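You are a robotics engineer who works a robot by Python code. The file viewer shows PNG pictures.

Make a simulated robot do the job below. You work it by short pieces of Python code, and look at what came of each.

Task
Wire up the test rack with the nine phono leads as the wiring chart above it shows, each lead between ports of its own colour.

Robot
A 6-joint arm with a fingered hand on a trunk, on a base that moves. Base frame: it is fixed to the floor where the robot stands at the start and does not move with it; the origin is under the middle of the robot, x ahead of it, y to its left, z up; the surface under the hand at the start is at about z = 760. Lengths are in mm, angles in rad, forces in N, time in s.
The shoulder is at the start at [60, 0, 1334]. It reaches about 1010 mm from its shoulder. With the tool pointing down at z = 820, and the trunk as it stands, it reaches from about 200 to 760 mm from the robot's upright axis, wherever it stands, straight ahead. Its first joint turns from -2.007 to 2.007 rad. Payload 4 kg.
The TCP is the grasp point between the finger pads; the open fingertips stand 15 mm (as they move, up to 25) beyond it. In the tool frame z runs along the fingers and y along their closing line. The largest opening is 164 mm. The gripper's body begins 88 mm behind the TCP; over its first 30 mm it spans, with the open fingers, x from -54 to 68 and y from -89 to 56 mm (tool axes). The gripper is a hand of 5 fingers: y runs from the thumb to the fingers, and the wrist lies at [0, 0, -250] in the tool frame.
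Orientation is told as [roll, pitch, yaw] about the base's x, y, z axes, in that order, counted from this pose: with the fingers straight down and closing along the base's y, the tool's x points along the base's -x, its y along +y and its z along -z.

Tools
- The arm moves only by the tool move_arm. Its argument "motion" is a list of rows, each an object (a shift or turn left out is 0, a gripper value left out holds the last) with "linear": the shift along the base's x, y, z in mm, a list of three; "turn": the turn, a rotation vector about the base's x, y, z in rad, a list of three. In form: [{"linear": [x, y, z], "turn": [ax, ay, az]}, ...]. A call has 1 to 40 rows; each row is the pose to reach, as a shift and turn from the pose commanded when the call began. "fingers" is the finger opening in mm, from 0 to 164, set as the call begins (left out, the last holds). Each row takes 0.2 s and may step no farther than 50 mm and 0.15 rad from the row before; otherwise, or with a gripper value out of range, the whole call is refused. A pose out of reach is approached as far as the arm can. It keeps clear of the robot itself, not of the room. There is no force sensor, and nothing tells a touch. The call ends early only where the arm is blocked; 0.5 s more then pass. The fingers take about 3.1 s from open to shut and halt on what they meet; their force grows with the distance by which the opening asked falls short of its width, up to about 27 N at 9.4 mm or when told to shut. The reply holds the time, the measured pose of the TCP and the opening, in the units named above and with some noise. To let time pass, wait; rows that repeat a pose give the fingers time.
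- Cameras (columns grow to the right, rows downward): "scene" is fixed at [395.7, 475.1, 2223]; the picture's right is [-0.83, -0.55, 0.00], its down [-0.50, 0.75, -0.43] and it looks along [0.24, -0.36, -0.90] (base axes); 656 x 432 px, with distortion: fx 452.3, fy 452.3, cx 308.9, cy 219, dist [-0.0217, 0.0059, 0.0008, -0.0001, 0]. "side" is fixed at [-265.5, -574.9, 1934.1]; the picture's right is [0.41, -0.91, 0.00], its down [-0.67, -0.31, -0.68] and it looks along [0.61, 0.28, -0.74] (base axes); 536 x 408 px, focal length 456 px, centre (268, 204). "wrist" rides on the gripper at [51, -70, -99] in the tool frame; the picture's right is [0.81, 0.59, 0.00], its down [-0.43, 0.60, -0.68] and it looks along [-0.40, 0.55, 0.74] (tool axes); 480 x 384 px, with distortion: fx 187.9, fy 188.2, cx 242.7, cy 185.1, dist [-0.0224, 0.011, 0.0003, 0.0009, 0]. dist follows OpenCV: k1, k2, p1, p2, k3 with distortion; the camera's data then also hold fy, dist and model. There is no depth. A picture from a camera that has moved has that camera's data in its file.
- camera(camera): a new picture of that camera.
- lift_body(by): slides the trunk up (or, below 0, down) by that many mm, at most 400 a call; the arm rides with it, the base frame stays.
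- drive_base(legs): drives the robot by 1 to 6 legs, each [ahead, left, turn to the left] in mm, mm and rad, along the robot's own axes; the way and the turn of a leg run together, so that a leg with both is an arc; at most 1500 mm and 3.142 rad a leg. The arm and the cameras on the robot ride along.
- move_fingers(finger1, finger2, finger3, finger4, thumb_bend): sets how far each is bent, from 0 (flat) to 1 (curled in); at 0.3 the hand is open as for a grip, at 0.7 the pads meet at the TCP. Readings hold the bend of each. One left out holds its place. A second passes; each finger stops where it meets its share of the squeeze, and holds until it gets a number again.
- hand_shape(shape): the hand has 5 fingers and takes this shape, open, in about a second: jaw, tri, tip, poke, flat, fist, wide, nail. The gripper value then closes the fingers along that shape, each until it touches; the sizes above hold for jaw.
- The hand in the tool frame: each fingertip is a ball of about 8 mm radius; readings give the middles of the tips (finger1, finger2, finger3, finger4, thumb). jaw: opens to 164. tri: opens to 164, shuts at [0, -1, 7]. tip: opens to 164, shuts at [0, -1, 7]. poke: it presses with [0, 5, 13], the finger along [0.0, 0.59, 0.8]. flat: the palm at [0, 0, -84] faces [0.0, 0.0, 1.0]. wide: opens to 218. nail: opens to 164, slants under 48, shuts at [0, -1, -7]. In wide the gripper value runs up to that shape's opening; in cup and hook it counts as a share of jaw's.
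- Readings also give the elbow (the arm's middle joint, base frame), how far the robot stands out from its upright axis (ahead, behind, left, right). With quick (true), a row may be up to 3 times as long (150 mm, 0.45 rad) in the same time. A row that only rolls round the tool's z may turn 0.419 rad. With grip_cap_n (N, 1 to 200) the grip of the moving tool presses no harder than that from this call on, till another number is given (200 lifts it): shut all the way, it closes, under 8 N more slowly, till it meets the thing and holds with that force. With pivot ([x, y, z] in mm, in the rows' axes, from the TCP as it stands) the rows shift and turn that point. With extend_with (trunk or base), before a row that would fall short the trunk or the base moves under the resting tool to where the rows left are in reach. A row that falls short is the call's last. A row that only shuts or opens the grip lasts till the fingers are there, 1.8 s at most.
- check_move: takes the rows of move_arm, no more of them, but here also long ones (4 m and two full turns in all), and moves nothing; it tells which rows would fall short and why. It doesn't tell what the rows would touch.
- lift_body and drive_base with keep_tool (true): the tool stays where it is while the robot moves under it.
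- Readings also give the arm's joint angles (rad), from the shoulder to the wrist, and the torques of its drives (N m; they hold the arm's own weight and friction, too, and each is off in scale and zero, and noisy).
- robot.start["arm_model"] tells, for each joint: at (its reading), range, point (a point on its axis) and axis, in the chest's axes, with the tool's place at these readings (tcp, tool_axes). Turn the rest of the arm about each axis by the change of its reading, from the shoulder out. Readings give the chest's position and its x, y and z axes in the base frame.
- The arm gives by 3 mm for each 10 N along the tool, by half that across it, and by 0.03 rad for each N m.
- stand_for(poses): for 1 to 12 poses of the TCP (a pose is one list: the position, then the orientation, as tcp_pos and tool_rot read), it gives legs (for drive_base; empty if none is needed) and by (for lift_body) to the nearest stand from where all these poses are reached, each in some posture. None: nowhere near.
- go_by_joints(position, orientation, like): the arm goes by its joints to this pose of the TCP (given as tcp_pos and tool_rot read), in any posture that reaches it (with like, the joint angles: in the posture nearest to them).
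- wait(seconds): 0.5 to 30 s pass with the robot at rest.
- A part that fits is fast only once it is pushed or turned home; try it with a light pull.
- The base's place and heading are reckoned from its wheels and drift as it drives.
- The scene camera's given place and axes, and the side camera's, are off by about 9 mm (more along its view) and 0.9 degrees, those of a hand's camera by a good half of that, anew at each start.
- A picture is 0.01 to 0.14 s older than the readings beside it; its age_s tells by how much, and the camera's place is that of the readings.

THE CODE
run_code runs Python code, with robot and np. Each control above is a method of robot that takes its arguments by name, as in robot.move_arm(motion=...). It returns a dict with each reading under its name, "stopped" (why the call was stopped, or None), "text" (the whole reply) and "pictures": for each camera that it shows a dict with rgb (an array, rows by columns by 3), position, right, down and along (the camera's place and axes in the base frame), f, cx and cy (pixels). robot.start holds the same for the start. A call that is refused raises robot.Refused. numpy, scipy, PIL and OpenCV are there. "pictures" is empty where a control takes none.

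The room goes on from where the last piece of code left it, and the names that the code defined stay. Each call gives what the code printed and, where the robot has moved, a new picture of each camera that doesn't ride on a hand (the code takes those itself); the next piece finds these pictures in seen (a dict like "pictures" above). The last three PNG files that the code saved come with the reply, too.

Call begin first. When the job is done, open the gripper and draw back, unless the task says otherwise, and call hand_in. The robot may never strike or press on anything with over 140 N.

Request:
begin()

```text
The code runs in /workdir/runs/start0.
clock: 0.0
tcp_pos: [418.8, -269.9, 1232.4]
tool_rot: [-0.001, 0.001, 0.0]
gripper_width: 163.9
shape: jaw
bend: [0.3, 0.3, 0.3, 0.3, 0.3]
fingertips: [[84.9, -28.7, 7.2], [52.8, 73.1, 7.0], [-53.5, 73.5, 7.3], [-85.1, -27.7, 7.3], [0.0, -90.2, 6.7]]
joint angles: [0.646, 0.152, 0.0, 2.014, -0.003, 0.976, -2.215]
joint torques: [-0.48, -15.37, 1.41, -9.45, -0.14, 0.11, -0.11]
elbow: [131.4, -56.6, 1676.3]
trunk travel left (down, up): [-862.0, 128.0]
robot x, y, heading: [-0.1, 0.0, 0.006]
stands out: [515.0, 308.0, 308.0, 369.0]
chest position: [2.2, 0.7, 1333.2]
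chest axes: [[1.0, 0.0, -0.0008], [0.0, 1.0, 0.0], [0.0008, 0.0, 1.0]]
at 0 s; pictures: scene, side
```

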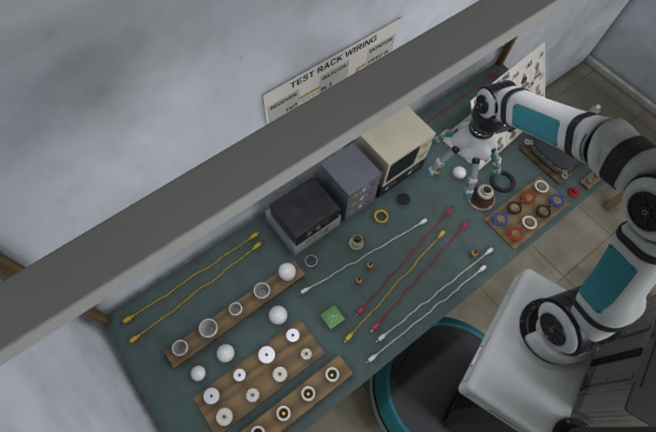

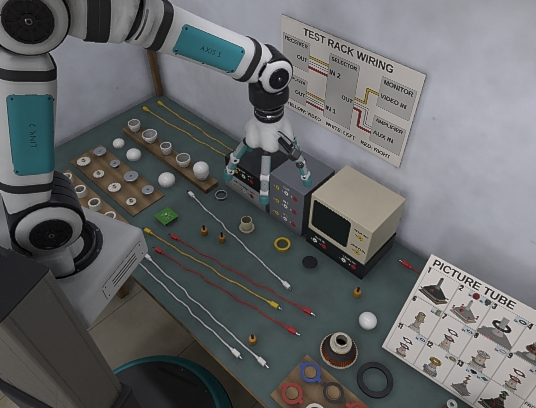

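```python
import cv2, numpy as np, json, time
from PIL import Image
print(robot.start.keys())
for k,v in robot.start.items():
    if k not in('pictures',): print(k, v)
for k,p in robot.start['pictures'].items():
    print(k,{a:b for a,b in p.items() if a!='rgb'})
def save(name,rgb,s=1,crop=None):
    a=rgb
    if crop: a=a[crop[1]:crop[3],crop[0]:crop[2]]
    a=cv2.resize(a,None,fx=s,fy=s,interpolation=cv2.INTER_CUBIC)
    Image.fromarray(a).save(name)
save('a.png',robot.start['pictures']['scene']['rgb'],2.5)
save('b.png',robot.start['pictures']['side']['rgb'],3)
r=robot.camera(camera='wrist')
print({a:b for a,b in r['pictures']['wrist'].items() if a!='rgb'})
save('c.png',r['pictures']['wrist']['rgb'],3)
```

```text
dict_keys(['stopped', 'text', 'clock', 'tcp_pos', 'tool_rot', 'gripper_width', 'shape', 'bend', 'fingertips', 'joint angles', 'joint torques', 'elbow', 'trunk travel left (down, up)', 'robot x, y, heading', 'stands out', 'chest position', 'chest axes', 'pictures', 'arm_model'])
stopped None
text clock: 0.0
tcp_pos: [418.8, -269.9, 1232.4]
tool_rot: [-0.001, 0.001, 0.0]
gripper_width: 163.9
shape: jaw
bend: [0.3, 0.3, 0.3, 0.3, 0.3]
fingertips: [[84.9, -28.7, 7.2], [52.8, 73.1, 7.0], [-53.5, 73.5, 7.3], [-85.1, -27.7, 7.3], [0.0, -90.2, 6.7]]
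joint angles: [0.646, 0.152, 0.0, 2.014, -0.003, 0.976, -2.215]
joint torques: [-0.48, -15.37, 1.41, -9.45, -0.14, 0.11, -0.11]
elbow: [131.4, -56.6, 1676.3]
trunk travel left (down, up): [-862.0, 128.0]
robot x, y, heading: [-0.1, 0.0, 0.006]
stands out: [515.0, 308.0, 308.0, 369.0]
chest position: [2.2, 0.7, 1333.2]
chest axes: [[1.0, 0.0, -0.0008], [0.0, 1.0, 0.0], [0.0008, 0.0, 1.0]]
clock 0.0
tcp_pos [418.8, -269.9, 1232.4]
tool_rot [-0.001, 0.001, 0.0]
gripper_width 163.9
shape jaw
bend [0.3, 0.3, 0.3, 0.3, 0.3]
fingertips [[84.9, -28.7, 7.2], [52.8, 73.1, 7.0], [-53.5, 73.5, 7.3], [-85.1, -27.7, 7.3], [0.0, -90.2, 6.7]]
joint angles [0.646, 0.152, 0.0, 2.014, -0.003, 0.976, -2.215]
joint torques [-0.48, -15.37, 1.41, -9.45, -0.14, 0.11, -0.11]
elbow [131.4, -56.6, 1676.3]
trunk travel left (down, up) [-862.0, 128.0]
robot x, y, heading [-0.1, 0.0, 0.006]
stands out [515.0, 308.0, 308.0, 369.0]
chest position [2.2, 0.7, 1333.2]
chest axes [[1.0, 0.0, -0.0008], [0.0, 1.0, 0.0], [0.0008, 0.0, 1.0]]
arm_model {'at': [0.64595, 0.15132, 0.0, 2.01446, -0.00332, 0.97529, -2.21465], 'range': [[-1.95477, 1.95477], [-0.31416, 2.70526], [0.0, 0.0], [0.03491, 2.56563], [-2.86234, 2.86234], [-1.41372, 1.41372], [-3.00197, 3.00197]], 'point': [[59.0, 0.0, -99.6], [59.0, 0.0, 0.4], [71.6, -9.6, 105.0], [131.9, -55.2, 343.3], [235.0, -132.8, 303.1], [416.9, -269.8, 149.2], [416.8, -270.0, 79.2]], 'axis': [[0.0008, 0.0, -1.0], [0.6019, 0.7985, 0.0005], [0.0, 0.0, 0.0], [0.6019, 0.7985, 0.0005], [0.6617, -0.4985, -0.56], [0.6005, 0.7997, -0.0023], [-0.0006, -0.0024, -1.0]], 'slides': [False, False, False, False, False, False, False], 'tcp': [416.7, -270.4, -100.8], 'tool_axes': [[-1.0, 0.0003, 0.0006], [0.0003, 1.0, -0.0024], [-0.0006, -0.0024, -1.0]]}
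scene {'position': array([ 395.7,  475.1, 2223. ]), 'right': array([-0.833 , -0.5532,  0.    ]), 'down': array([-0.5004,  0.7536, -0.4262]), 'along': array([ 0.2358, -0.3551, -0.9046]), 'f': 452.3, 'cx': 308.9, 'cy': 219.0, 'fy': 452.3, 'dist': array([-0.0217,  0.0059,  0.0008, -0.0001,  0.    ]), 'model': 'radial', 'age_s': 0.033}
wrist {'position': array([ 367. , -339. , 1330.9]), 'right': array([-0.8097,  0.5868, -0.0011]), 'down': array([0.4321, 0.5976, 0.6755]), 'along': array([ 0.397 ,  0.5464, -0.7374]), 'f': 187.9, 'cx': 242.7, 'cy': 185.1, 'fy': 188.2, 'dist': array([-0.0224,  0.011 ,  0.0003,  0.0009,  0.    ]), 'model': 'radial', 'age_s': 0.04}
side {'position': array([-265.5, -574.9, 1934.1]), 'right': array([ 0.4146, -0.91  ,  0.    ]), 'down': array([-0.6709, -0.3057, -0.6756]), 'along': array([ 0.6148,  0.2801, -0.7372]), 'f': 456.2, 'cx': 268.0, 'cy': 204.0, 'age_s': 0.015}
{'position': array([ 367. , -339. , 1330.9]), 'right': array([-0.8097,  0.5868, -0.0011]), 'down': array([0.4321, 0.5976, 0.6755]), 'along': array([ 0.397 ,  0.5464, -0.7374]), 'f': 187.9, 'cx': 242.7, 'cy': 185.1, 'fy': 188.2, 'dist': array([-0.0224,  0.011 ,  0.0003,  0.0009,  0.    ]), 'model': 'radial', 'age_s': 0.04}
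at 0 s; pictures: a.png, b.png, c.png
```

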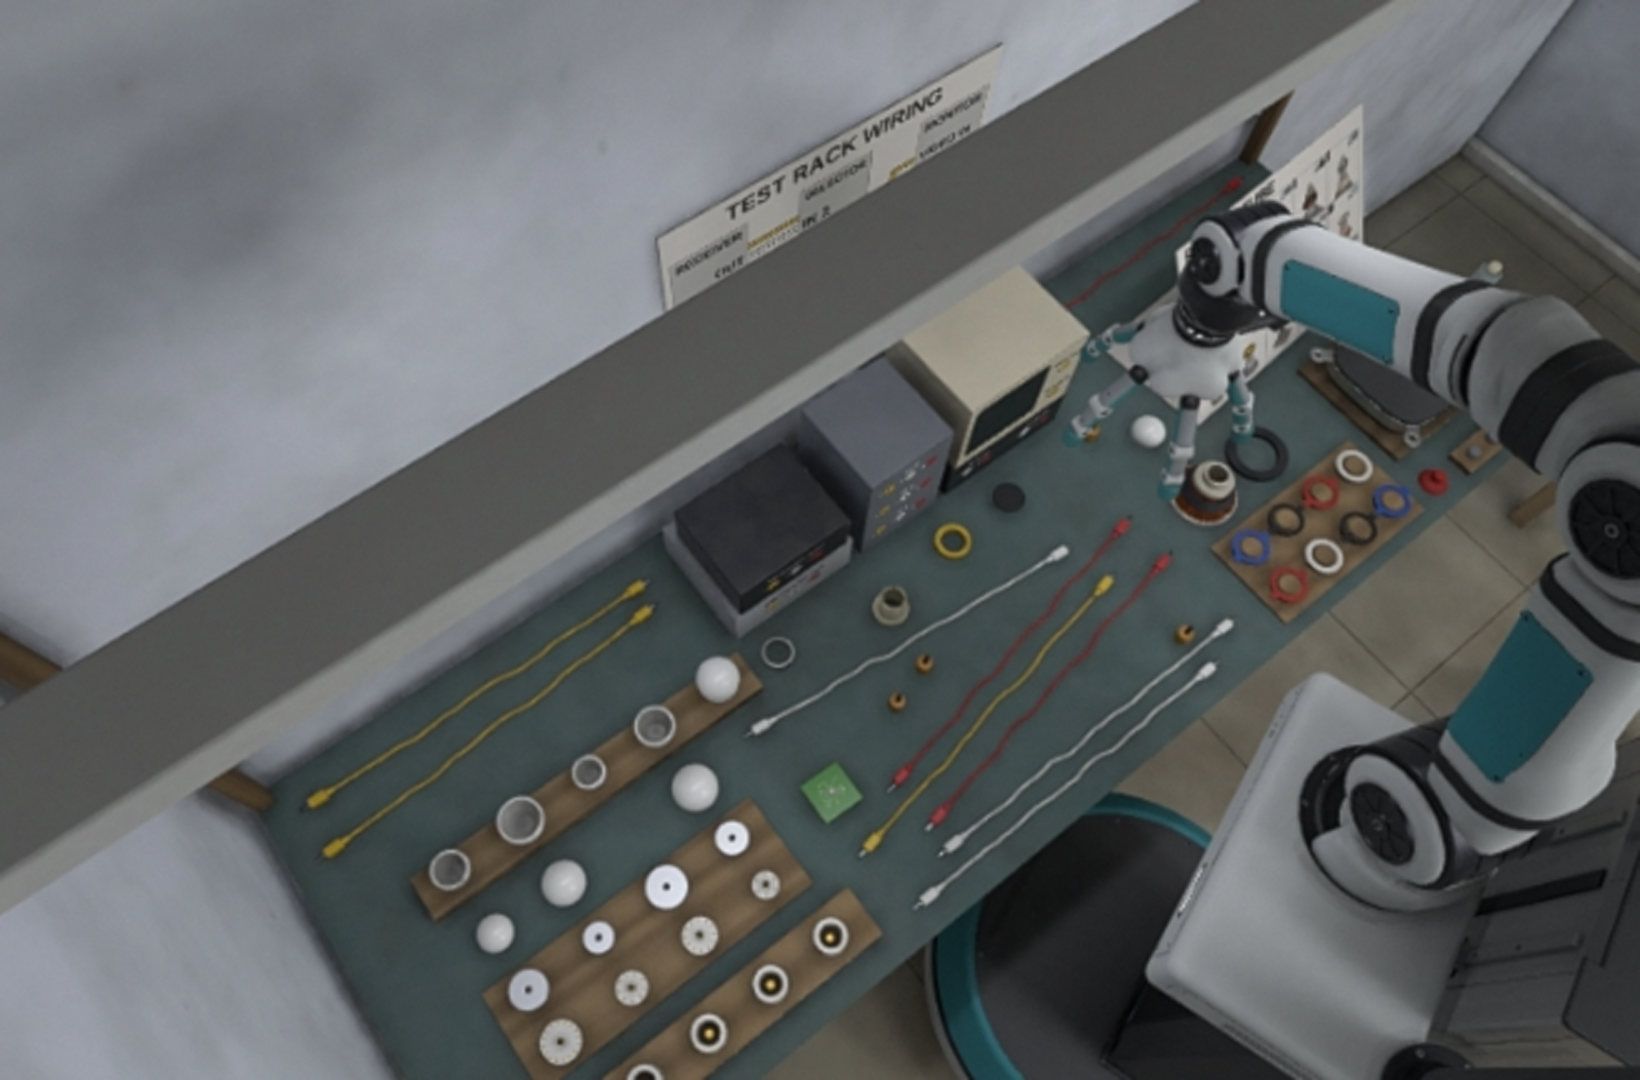

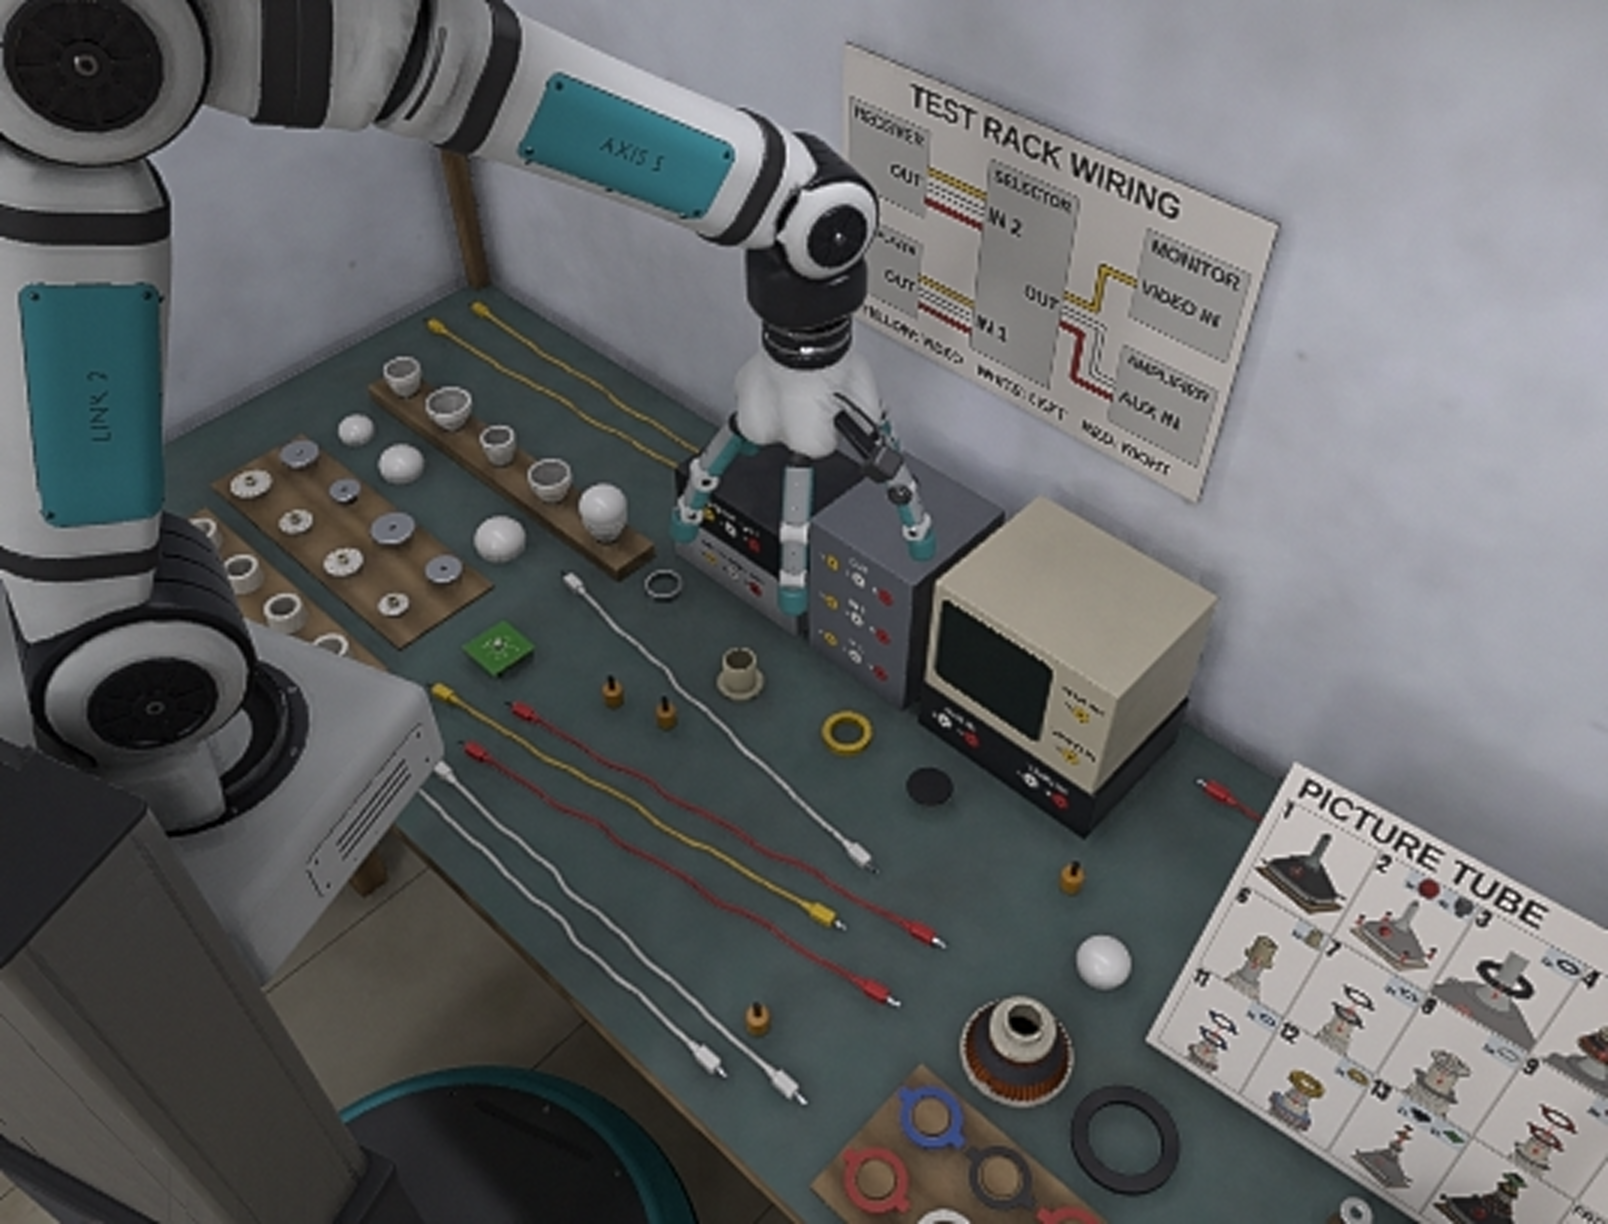

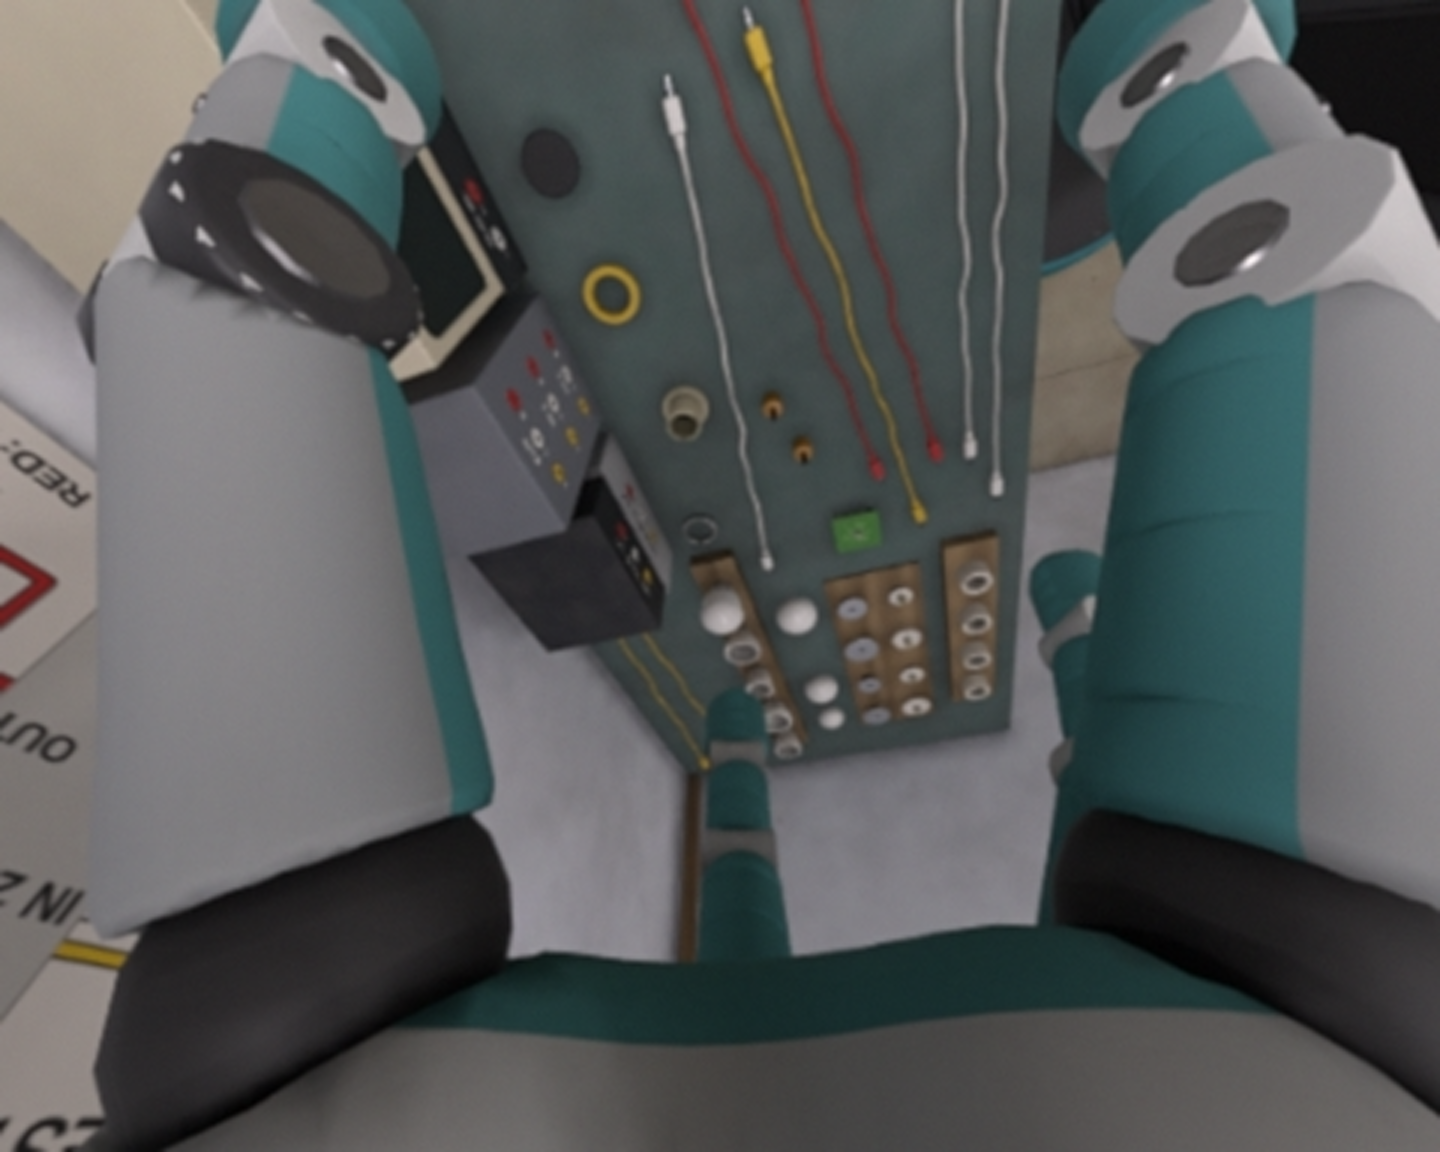

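```python
from scipy.spatial.transform import Rotation as Rot
from scipy.optimize import least_squares
np.set_printoptions(precision=3,suppress=True,linewidth=160)
R0=np.diag([-1.,1,-1])
def rpy2R(r): return Rot.from_euler('xyz',r).as_matrix()@R0
def R2rpy(R): return Rot.from_matrix(R@R0).as_euler('xyz')
def camK(p):
    K=np.array([[p['f'],0,p['cx']],[0,p.get('fy',p['f']),p['cy']],[0,0,1.]])
    return K,np.array(p.get('dist',np.zeros(5)),float)
def camR(p):
    M=np.array([p['right'],p['down'],p['along']]).T
    u,s,vt=np.linalg.svd(M); return u@vt
def ray(p,uv):
    K,d=camK(p)
    x=cv2.undistortPoints(np.array(uv,float).reshape(-1,1,2),K,d).reshape(-1,2)
    v=np.c_[x,np.ones(len(x))]@camR(p).T
    v/=np.linalg.norm(v,axis=1)[:,None]
    return v[0] if np.ndim(uv)==1 else v
def proj(p,X):
    K,d=camK(p); X=np.array(X,float)
    Xc=(X.reshape(-1,3)-p['position'])@camR(p)
    uv=cv2.projectPoints(Xc,np.zeros(3),np.zeros(3),K,d)[0].reshape(-1,2)
    return uv[0] if X.ndim==1 else uv
def onplane(p,uv,val=760,ax=2):
    v=ray(p,uv); t=(val-p['position'][ax])/v[...,ax]
    return p['position']+v*np.asarray(t)[...,None]
def tri(obs):
    A=np.zeros((3,3));b=np.zeros(3)
    for p,uv in obs:
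        v=ray(p,uv);M=np.eye(3)-np.outer(v,v);A+=M;b+=M@p['position']
    X=np.linalg.solve(A,b)
    return X,[np.round(proj(p,X)-uv,1) for p,uv in obs]
S0=robot.start['pictures']['scene'];D0=robot.start['pictures']['side'];W0=r['pictures']['wrist']
def sc(u,v,s=2.5): return np.array([(u+.5)/s-.5,(v+.5)/s-.5])
pts={'w1a':((760,727),(573,583)),'w1b':((1058,553),(860,853)),'r1a':((902,777),(522,711)),'r1b':((1122,527),(924,934)),
'y1a':((871,845),(443,693)),'y1b':((1104,585),(822,914)),'r2a':((938,817),(474,750)),'r2b':((1162,563),(880,993)),
'w2b':((1224,627),(787,1085)),'w3b':((1207,670),(708,1058)),'y2a':((318,798),(481,310)),'y3a':((333,849),(437,326)),
'mon_tr':((1088,333),(1117,699)),'mon_tl':((972,413),(936,583)),'sel_tr':((952,433),(909,585)),'sel_tl':((876,485),(812,519)),'ring':((952,541),(846,732)),'disc':((1008,497),(929,786))}
for k,(a,b) in pts.items():
    print(k,tri([(S0,sc(*a)),(D0,sc(*b,3))]),onplane(S0,sc(*a),767),onplane(D0,sc(*b,3),767))
for k,a in {'w2a':(952,845),'w3a':(929,896),'y2b':(635,589),'y3b':(642,614),'r3b':(1233,186),'corner':(262,815),'edge1':(1120,795),'edge2':(1400,545)}.items(): print(k,onplane(S0,sc(*a),765))
print('r3a',onplane(D0,sc(1217,791,3),767))
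for k,a in {'chart_bl':(1146,1040),'amp_br':(1087,835),'amp_bl':(918,720),'sel_br':(903,708),'amp_back':(1178,738)}.items(): print(k,onplane(D0,sc(*a,3),760))
print('chart tl',tri([(S0,sc(1177,248)),(D0,sc(1296,762,3))]))
print('wchart',tri([(S0,sc(657,237)),(D0,sc(847,42,3))]),tri([(S0,sc(1002,43)),(D0,sc(1279,224,3))]))
```

```text
w1a (array([640.651, 134.523, 769.214]), [array([0.5, 1.3]), array([ 1.1, -0.7])]) [644.734 131.225 767.   ] [637.943 137.643 767.   ]
w1b (array([ 434.202, -315.328,  767.077]), [array([-0.1, -0.3]), array([-0.3,  0.2])]) [ 433.366 -314.551  767.   ] [ 435.293 -315.854  767.   ]
r1a (array([451.242,  86.571, 767.717]), [array([0.3, 0.8]), array([ 0.8, -0.4])]) [453.549  84.697 767.   ] [449.114  88.239 767.   ]
r1b (array([ 376.898, -405.186,  765.01 ]), [array([-0.2, -0.5]), array([-0.5,  0.4])]) [ 375.539 -402.561  767.   ] [ 377.535 -406.439  767.   ]
y1a (array([439.45 , 182.103, 763.02 ]), [array([0.3, 0.8]), array([ 0.8, -0.4])]) [441.589 181.324 767.   ] [434.586 180.791 767.   ]
y1b (array([ 357.183, -308.229,  764.599]), [array([-0.1, -0.3]), array([-0.3,  0.2])]) [ 356.417 -306.16   767.   ] [ 356.906 -309.321  767.   ]
r2a (array([386.164, 105.156, 766.225]), [array([0.4, 0.8]), array([ 0.8, -0.4])]) [388.473 103.712 767.   ] [383.213 106.024 767.   ]
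r2b (array([ 304.656, -388.802,  760.041]), [array([-0.3, -0.8]), array([-0.9,  0.6])]) [ 302.866 -382.511  767.   ] [ 303.964 -391.454  767.   ]
w2b (array([ 190.032, -347.509,  759.045]), [array([-0.3, -0.7]), array([-0.8,  0.5])]) [ 189.198 -341.322  767.   ] [ 189.17  -350.376  767.   ]
w3b (array([ 183.163, -273.877,  762.091]), [array([-0.2, -0.4]), array([-0.4,  0.3])]) [ 182.824 -270.496  767.   ] [ 182.456 -275.829  767.   ]
y2a (array([1054.637,  531.426,  777.393]), [array([0.9, 2.8]), array([ 1.8, -1.2])]) [1068.169  526.629  767.   ] [1055.544  543.624  767.   ]
y3a (array([995.856, 567.916, 776.087]), [array([0.8, 2.6]), array([ 1.7, -1. ])]) [1007.204  563.985  767.   ] [996.533 579.117 767.   ]
mon_tr (array([ 545.061, -509.1  ,  985.009]), [array([-0.1, -0.4]), array([-0.4,  0.3])]) [ 570.17  -680.798  767.   ] [ 733.164 -494.895  767.   ]
mon_tl (array([ 612.187, -312.411,  985.696]), [array([-0.1, -0.2]), array([-0.2,  0.2])]) [ 649.785 -450.851  767.   ] [ 815.601 -252.275  767.   ]
sel_tr (array([ 621.313, -283.962,  963.525]), [array([0.1, 0.3]), array([ 0.3, -0.2])]) [ 657.541 -403.514  767.   ] [ 799.348 -224.473  767.   ]
sel_tl (array([ 662.179, -161.249,  968.996]), [array([0.1, 0.4]), array([ 0.3, -0.3])]) [ 706.305 -264.931  767.   ] [854.58  -74.085 767.   ]
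ring (array([ 567.185, -244.727,  770.675]), [array([0.1, 0.3]), array([ 0.3, -0.2])]) [ 568.543 -247.431  767.   ] [ 568.631 -243.141  767.   ]
disc (array([ 535.14 , -350.618,  773.709]), [array([0., 0.]), array([ 0., -0.])]) [ 535.824 -354.479  767.   ] [ 539.72  -349.297  767.   ]
w2a [355.827 124.072 765.   ]
w3a [348.522 194.44  765.   ]
y2b [901.983  62.431 765.   ]
y3b [871.392  87.382 765.   ]
r3b [  502.546 -1092.037   765.   ]
corner [1114.204  583.259  765.   ]
edge1 [205.765 -51.65  765.   ]
edge2 [  28.463 -600.153  765.   ]
r3a [ 657.256 -622.413  767.   ]
chart_bl [ 364.626 -626.911  760.   ]
amp_br [ 554.473 -515.255  760.   ]
amp_bl [ 621.082 -305.809  760.   ]
sel_br [ 629.783 -284.83   760.   ]
amp_back [ 714.007 -568.76   760.   ]
chart tl (array([ 502.248, -663.038, 1031.5  ]), [array([-0. , -0.3]), array([-0.3,  0.2])])
wchart (array([ 905.173,  -86.182, 1348.053]), [array([0.1, 0.6]), array([ 0.4, -0.4])]) (array([ 754.666, -518.41 , 1346.542]), [array([-0. , -0.6]), array([-0.5,  0.5])])
at 0 s; pictures: none, as the robot has not moved
```

```python
ST={}
def upd(r):
    ST.update({k:v for k,v in r.items() if k not in('pictures','text')})
    if r.get('stopped'): print('STOPPED',r['stopped'])
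    return r
def show(keys=('tcp_pos','tool_rot','gripper_width','bend','fingertips','joint angles')):
    for k in keys: print(k,ST.get(k),end='; ')
    print()
def cam(c='wrist'):
    r=upd(robot.camera(camera=c)); p=r['pictures'][c]; p['st']=dict(ST); return p
def fingers(w,n=2,**kw):
    return upd(robot.move_arm(motion=[{'linear':[0,0,0]}]*n,fingers=w,**kw))
ims=[];ims2=[]
for sh in ['tri','tip','nail']:
    r=upd(robot.hand_shape(shape=sh)); print(sh); show(('gripper_width','bend','fingertips'))
    r=fingers(30,10); show(('gripper_width','bend','fingertips'))
    ims.append(cam()['rgb']); ims2.append(cam('side')['rgb'][60:230,190:360])
print(r['text'])
save('a.png',np.hstack(ims),1.3); save('b.png',np.hstack(ims2),3.5)
```

```text
tri
gripper_width 163.9; bend [0.08, 0.3, 0.3, 0.08, 0.21]; fingertips [[110.4, -35.9, -9.4], [52.8, 73.1, 7.0], [-53.5, 73.5, 7.3], [-111.0, -35.6, -9.3], [0.0, -90.2, 6.7]]; 
gripper_width 29.2; bend [0.0, 0.63, 0.63, 0.0, 0.63]; fingertips [[113.4, -37.4, -11.3], [12.8, 18.1, 6.5], [-12.3, 18.2, 6.6], [-112.5, -37.0, -10.7], [0.4, -23.1, 5.6]]; 
tip
gripper_width 154.7; bend [0.0, 0.31, 0.31, 0.0, 0.32]; fingertips [[113.4, -37.4, -11.3], [51.4, 71.1, 7.4], [-51.9, 70.7, 6.7], [-112.5, -37.0, -10.7], [0.0, -89.5, 6.8]]; 
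gripper_width 30.0; bend [0.0, 0.63, 0.63, 0.0, 0.63]; fingertips [[110.0, -36.1, -7.4], [14.6, 18.1, 5.9], [-14.5, 18.2, 6.4], [-109.8, -35.4, -8.0], [0.0, -22.7, 6.5]]; 
nail
gripper_width 152.7; bend [0.0, 0.31, 0.31, 0.0, 0.33]; fingertips [[110.0, -36.1, -7.4], [50.5, 70.4, 5.8], [-50.3, 71.0, 7.2], [-109.8, -35.4, -8.0], [0.7, -87.2, 7.7]]; 
gripper_width 29.4; bend [0.0, 0.68, 0.68, 0.0, 0.57]; fingertips [[113.6, -36.6, -10.9], [14.3, 18.4, -7.9], [-14.2, 17.4, -7.3], [-112.8, -37.2, -11.1], [0.4, -23.3, -7.0]]; 
clock: 17.2
tcp_pos: [418.4, -269.6, 1232.7]
tool_rot: [-0.001, 0.003, 0.0]
gripper_width: 29.4
shape: nail
bend: [0.0, 0.68, 0.68, 0.0, 0.57]
fingertips: [[113.6, -36.6, -10.9], [14.3, 18.4, -7.9], [-14.2, 17.4, -7.3], [-112.8, -37.2, -11.1], [0.4, -23.3, -7.0]]
joint angles: [0.646, 0.15, 0.0, 2.016, -0.003, 0.977, -2.215]
joint torques: [-0.06, -14.9, 0.78, -9.11, -0.03, 0.03, -0.02]
elbow: [133.8, -54.4, 1676.1]
joints allow a turn about the tool's z of: [5.236, -0.698]
trunk travel left (down, up): [-862.0, 128.0]
robot x, y, heading: [-0.1, 0.0, 0.006]
stands out: [544.0, 308.0, 308.0, 366.0]
chest position: [2.2, 0.7, 1333.2]
chest axes: [[1.0, 0.0, -0.0008], [0.0, 1.0, 0.0], [0.0008, 0.0, 1.0]]
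at 17 s; pictures: scene, side, a.png, b.png
```

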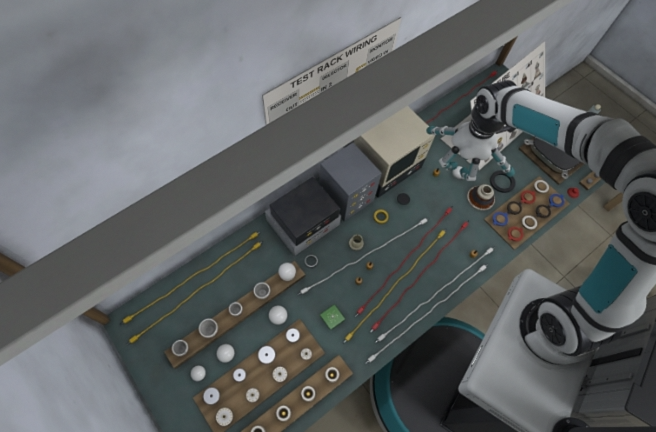

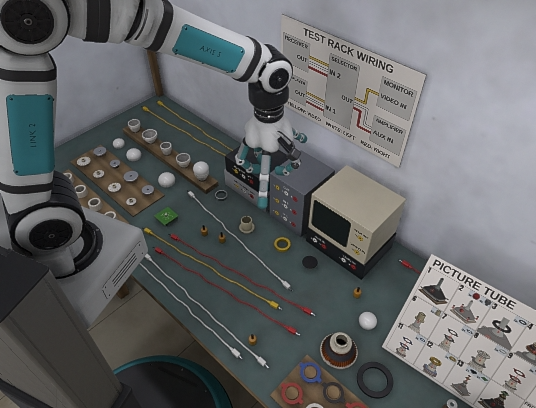

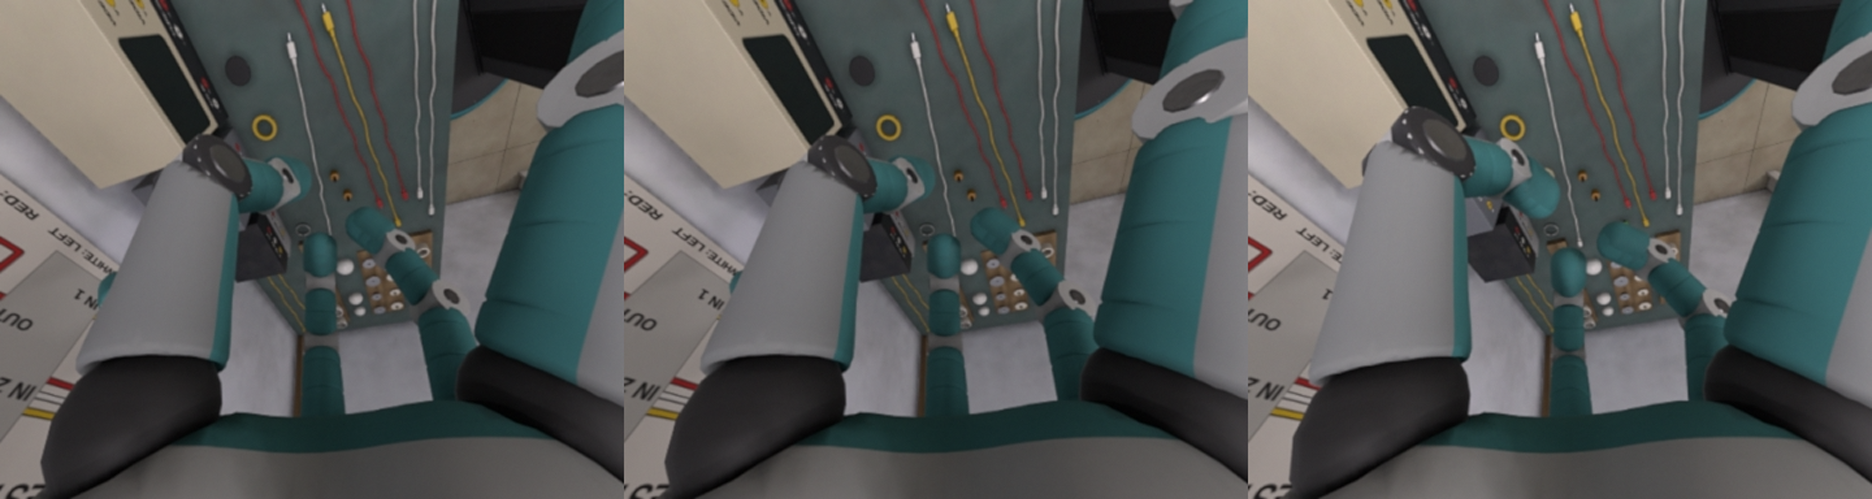

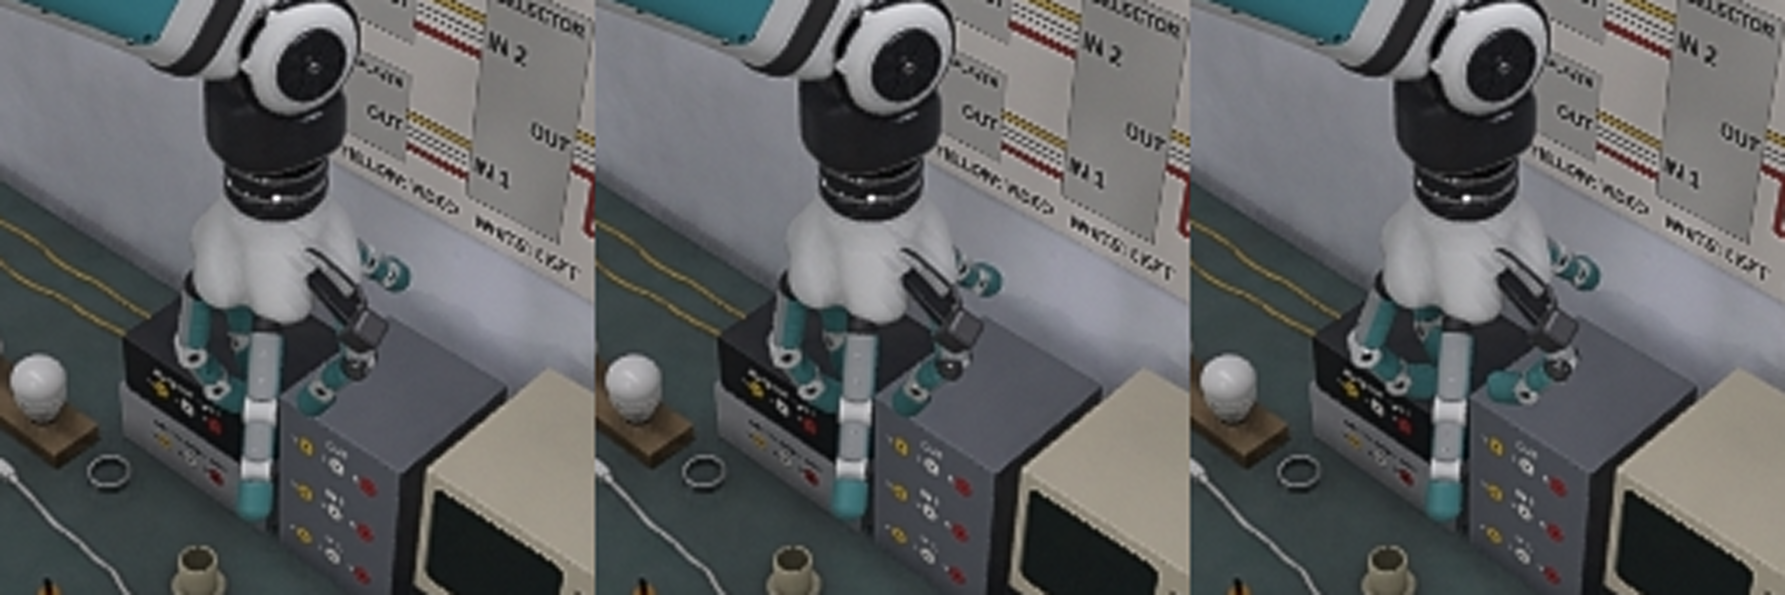

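```python
ims=[];ims2=[]
r=upd(robot.hand_shape(shape='tri'))
for b in [0.3,0.5,0.6,0.7,0.8,0.9,1.0]:
    r=upd(robot.move_fingers(finger1=b,finger4=b)); r=upd(robot.wait(seconds=1)); show(('clock','shape','gripper_width','bend','fingertips'))
ims.append(cam()['rgb']); ims2.append(cam('side')['rgb'][60:230,190:360])
for b in [0.5,0.6,0.65,0.7]:
    r=upd(robot.move_fingers(finger2=b,finger3=b,thumb_bend=b)); r=upd(robot.wait(seconds=1)); show(('clock','shape','gripper_width','bend','fingertips'))
    if b in(0.6,0.7): ims.append(cam()['rgb']); ims2.append(cam('side')['rgb'][60:230,190:360])
save('a.png',np.hstack(ims),1.3); save('b.png',np.hstack(ims2),3.5)
```

```text
clock 20.1; shape fingers; gripper_width 90.5; bend [0.3, 0.3, 0.3, 0.3, 0.3]; fingertips [[85.7, -27.9, 5.8], [53.3, 72.4, 6.4], [-53.2, 73.2, 6.0], [-84.2, -27.7, 6.1], [-0.3, -89.6, 6.7]]; 
clock 22.4; shape fingers; gripper_width 72.9; bend [0.5, 0.3, 0.3, 0.5, 0.31]; fingertips [[47.3, -14.2, 6.9], [53.3, 72.4, 6.4], [-53.2, 73.2, 6.0], [-47.1, -15.1, 6.8], [-0.3, -89.6, 6.7]]; 
clock 24.2; shape fingers; gripper_width 70.5; bend [0.6, 0.3, 0.3, 0.6, 0.31]; fingertips [[26.7, -9.1, 6.3], [53.3, 72.4, 6.4], [-53.2, 73.2, 6.0], [-27.7, -9.0, 7.6], [-0.3, -89.6, 6.7]]; 
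clock 26.3; shape fingers; gripper_width 73.1; bend [0.7, 0.3, 0.3, 0.7, 0.31]; fingertips [[8.1, -3.5, 7.0], [53.3, 72.4, 6.4], [-53.2, 73.2, 6.0], [-7.7, -2.8, 7.4], [-0.3, -89.6, 6.7]]; 
clock 28.2; shape fingers; gripper_width 77.1; bend [0.72, 0.3, 0.3, 0.72, 0.31]; fingertips [[6.0, 2.4, 3.1], [53.3, 72.4, 6.4], [-53.2, 73.2, 6.0], [-4.9, 1.9, 2.4], [-0.3, -89.6, 6.7]]; 
clock 30.1; shape fingers; gripper_width 77.1; bend [0.73, 0.3, 0.3, 0.73, 0.31]; fingertips [[4.7, 2.1, 1.0], [53.3, 72.4, 6.4], [-53.2, 73.2, 6.0], [-4.7, 1.7, 1.9], [-0.3, -89.6, 6.7]]; 
clock 32.0; shape fingers; gripper_width 77.1; bend [0.73, 0.3, 0.3, 0.73, 0.31]; fingertips [[4.7, 2.1, 1.0], [53.3, 72.4, 6.4], [-53.2, 73.2, 6.0], [-4.7, 1.7, 1.9], [-0.3, -89.6, 6.7]]; 
clock 34.3; shape fingers; gripper_width 35.7; bend [0.73, 0.5, 0.5, 0.73, 0.5]; fingertips [[4.7, 2.1, 1.0], [29.5, 40.5, 7.0], [-29.0, 39.9, 6.6], [-4.7, 1.7, 1.9], [-0.1, -48.7, 7.6]]; 
clock 36.2; shape fingers; gripper_width 15.6; bend [0.73, 0.6, 0.6, 0.73, 0.6]; fingertips [[4.7, 2.1, 1.0], [16.9, 24.4, 7.1], [-17.8, 23.2, 6.7], [-4.7, 1.7, 1.9], [-0.4, -28.5, 6.1]]; 
clock 38.0; shape fingers; gripper_width 5.6; bend [0.73, 0.65, 0.65, 0.73, 0.65]; fingertips [[4.7, 2.1, 1.0], [10.8, 15.0, 7.2], [-10.8, 15.1, 7.1], [-4.7, 1.7, 1.9], [0.1, -18.3, 7.0]]; 
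clock 39.9; shape fingers; gripper_width 0.0; bend [0.72, 0.65, 0.65, 0.72, 0.7]; fingertips [[5.5, 1.4, 1.7], [8.4, 11.4, 8.7], [-8.2, 11.1, 8.7], [-5.1, 1.6, 1.8], [-0.1, -11.0, 8.3]];
at 40 s; pictures: scene, side, a.png, b.png
```

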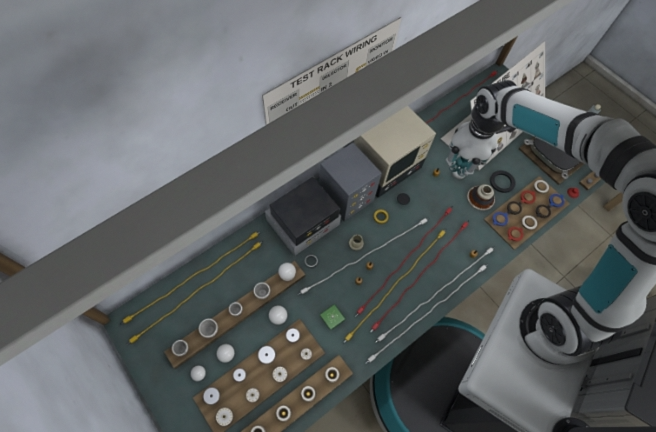

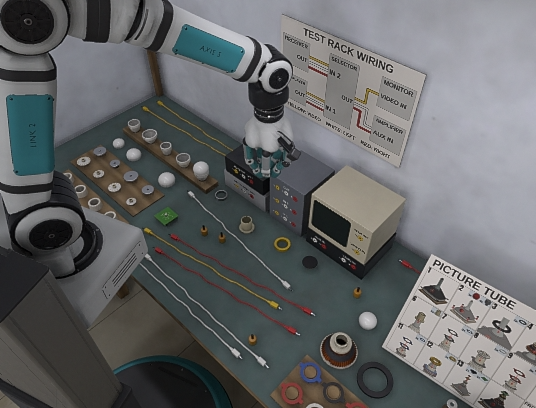

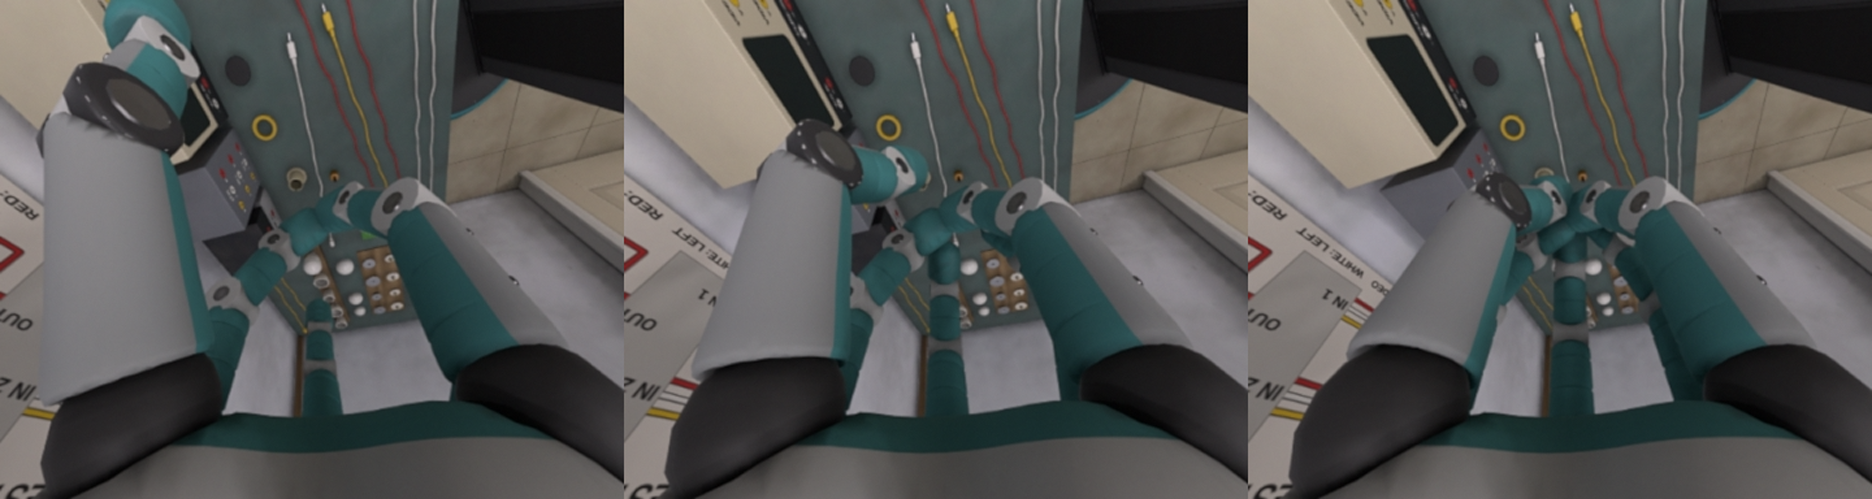

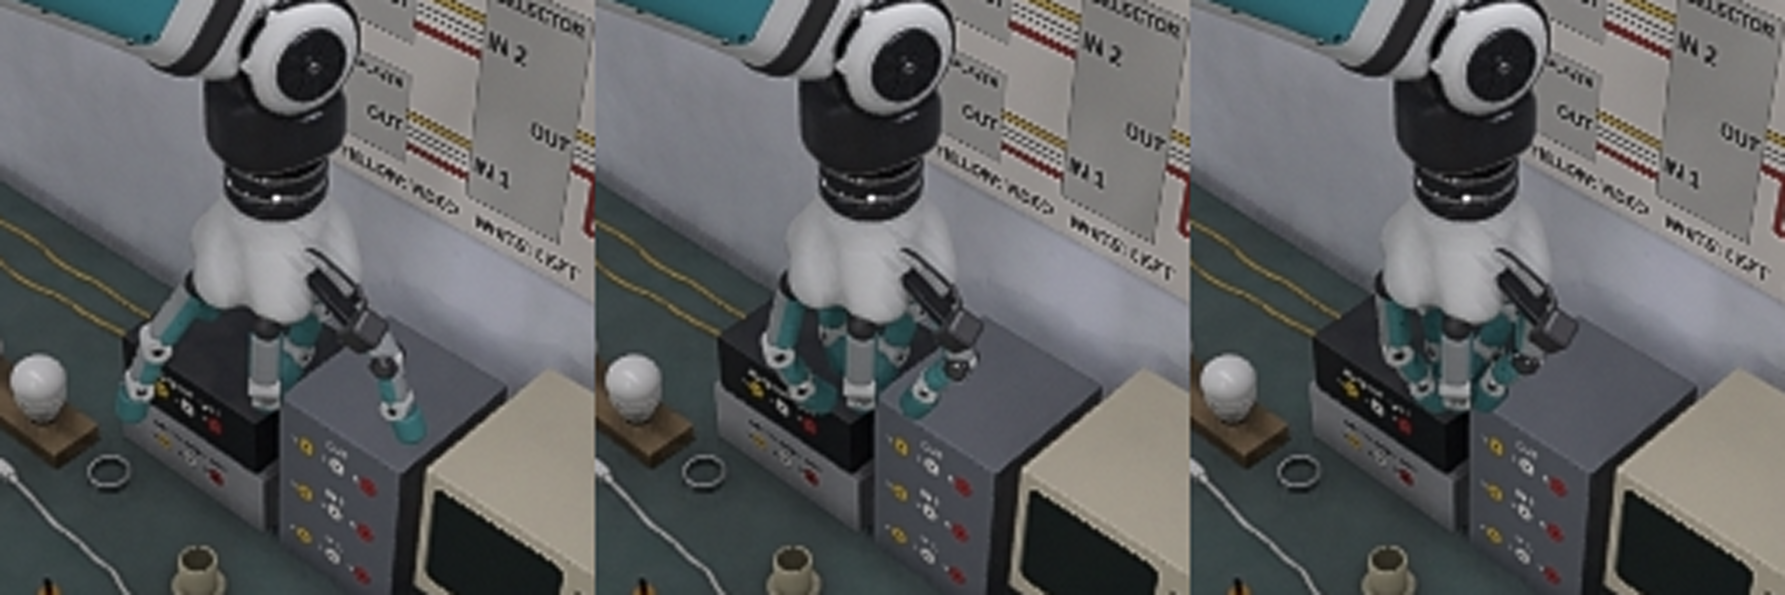

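```python
ims=[];ims2=[]
def mf(**k):
    r=upd(robot.move_fingers(**k)); return r
SH=('clock','shape','gripper_width','bend','fingertips')
mf(finger1=.3,finger2=.3,finger3=.3,finger4=.3,thumb_bend=.3); show(SH)
for b in [0.7,0.8,0.9,1.0]:
    mf(finger1=b); show(SH)
ims.append(cam()['rgb']); ims2.append(cam('side')['rgb'][60:230,190:360])
for b in [0.7,0.8,0.9,1.0]:
    mf(finger4=b); show(SH)
ims.append(cam()['rgb']); ims2.append(cam('side')['rgb'][60:230,190:360])
for b in [0.5,0.6,0.65,0.7]:
    mf(finger2=b,finger3=b,thumb_bend=b); show(SH)
    if b in(0.65,): ims.append(cam()['rgb']); ims2.append(cam('side')['rgb'][60:230,190:360])
save('a.png',np.hstack(ims),1.3); save('b.png',np.hstack(ims2),3.5)
```

```text
clock 41.2; shape fingers; gripper_width 67.1; bend [0.49, 0.44, 0.44, 0.49, 0.32]; fingertips [[44.3, -15.1, 14.9], [34.6, 47.7, 15.5], [-34.5, 48.1, 14.6], [-45.7, -14.5, 14.8], [-0.7, -83.4, 8.8]]; 
clock 42.5; shape fingers; gripper_width 72.1; bend [0.64, 0.3, 0.3, 0.3, 0.31]; fingertips [[16.2, -4.8, 10.0], [53.5, 73.2, 6.8], [-52.8, 73.3, 6.9], [-85.7, -28.0, 7.1], [0.6, -91.0, 7.0]]; 
clock 43.8; shape fingers; gripper_width 80.5; bend [0.8, 0.3, 0.3, 0.3, 0.3]; fingertips [[-6.7, 2.1, -8.1], [53.5, 73.2, 6.8], [-52.8, 73.3, 6.9], [-85.7, -28.0, 7.1], [-0.4, -92.2, 7.2]]; 
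clock 44.8; shape fingers; gripper_width 89.1; bend [0.89, 0.3, 0.3, 0.3, 0.3]; fingertips [[-17.5, 5.6, -25.6], [53.5, 73.2, 6.8], [-52.8, 73.3, 6.9], [-85.7, -28.0, 7.1], [-0.4, -92.2, 7.2]]; 
clock 46.0; shape fingers; gripper_width 98.8; bend [1.0, 0.3, 0.3, 0.3, 0.32]; fingertips [[-20.3, 6.2, -47.1], [53.5, 73.2, 6.8], [-52.8, 73.3, 6.9], [-85.7, -28.0, 7.1], [-0.2, -92.1, 6.2]]; 
clock 47.3; shape fingers; gripper_width 99.8; bend [1.0, 0.3, 0.3, 0.49, 0.31]; fingertips [[-20.3, 6.2, -47.1], [53.5, 73.2, 6.8], [-52.8, 73.3, 6.9], [-44.6, -15.4, 13.9], [0.1, -93.5, 6.1]]; 
clock 48.6; shape fingers; gripper_width 100.8; bend [1.0, 0.3, 0.3, 0.76, 0.3]; fingertips [[-20.3, 6.2, -47.1], [53.5, 73.2, 6.8], [-52.8, 73.3, 6.9], [0.9, 0.8, -3.7], [0.1, -93.6, 5.4]]; 
clock 49.8; shape fingers; gripper_width 101.8; bend [1.0, 0.3, 0.3, 0.87, 0.3]; fingertips [[-20.5, 6.0, -49.9], [53.5, 73.2, 6.8], [-52.8, 73.3, 6.9], [14.0, 5.8, -22.1], [0.1, -93.6, 5.4]]; 
clock 51.1; shape fingers; gripper_width 103.4; bend [1.0, 0.3, 0.3, 0.89, 0.3]; fingertips [[-19.7, 6.8, -51.0], [53.5, 73.2, 6.8], [-52.8, 73.3, 6.9], [14.0, 4.7, -27.2], [0.1, -93.6, 5.4]]; 
clock 52.4; shape fingers; gripper_width 69.3; bend [1.0, 0.43, 0.42, 0.9, 0.5]; fingertips [[-20.7, 6.6, -52.2], [36.7, 51.6, 10.7], [-38.1, 52.3, 10.5], [13.2, 6.6, -28.7], [0.2, -49.0, 6.0]]; 
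clock 53.5; shape fingers; gripper_width 56.9; bend [1.0, 0.59, 0.59, 0.9, 0.6]; fingertips [[-20.7, 6.6, -52.2], [16.7, 24.2, 7.4], [-16.9, 24.2, 6.7], [13.2, 6.6, -28.7], [0.3, -28.1, 6.3]]; 
clock 54.6; shape fingers; gripper_width 51.4; bend [1.0, 0.65, 0.65, 0.9, 0.68]; fingertips [[-20.7, 6.6, -52.2], [11.0, 14.8, 6.8], [-10.7, 15.7, 6.9], [13.2, 6.6, -28.7], [-0.5, -18.3, 5.6]]; 
clock 55.7; shape fingers; gripper_width 47.3; bend [1.0, 0.68, 0.68, 0.9, 0.72]; fingertips [[-20.7, 6.6, -52.2], [7.7, 7.2, 7.7], [-7.1, 7.6, 8.1], [13.2, 6.6, -28.7], [0.1, -6.3, 5.6]];
at 56 s; pictures: scene, side, a.png, b.png
```

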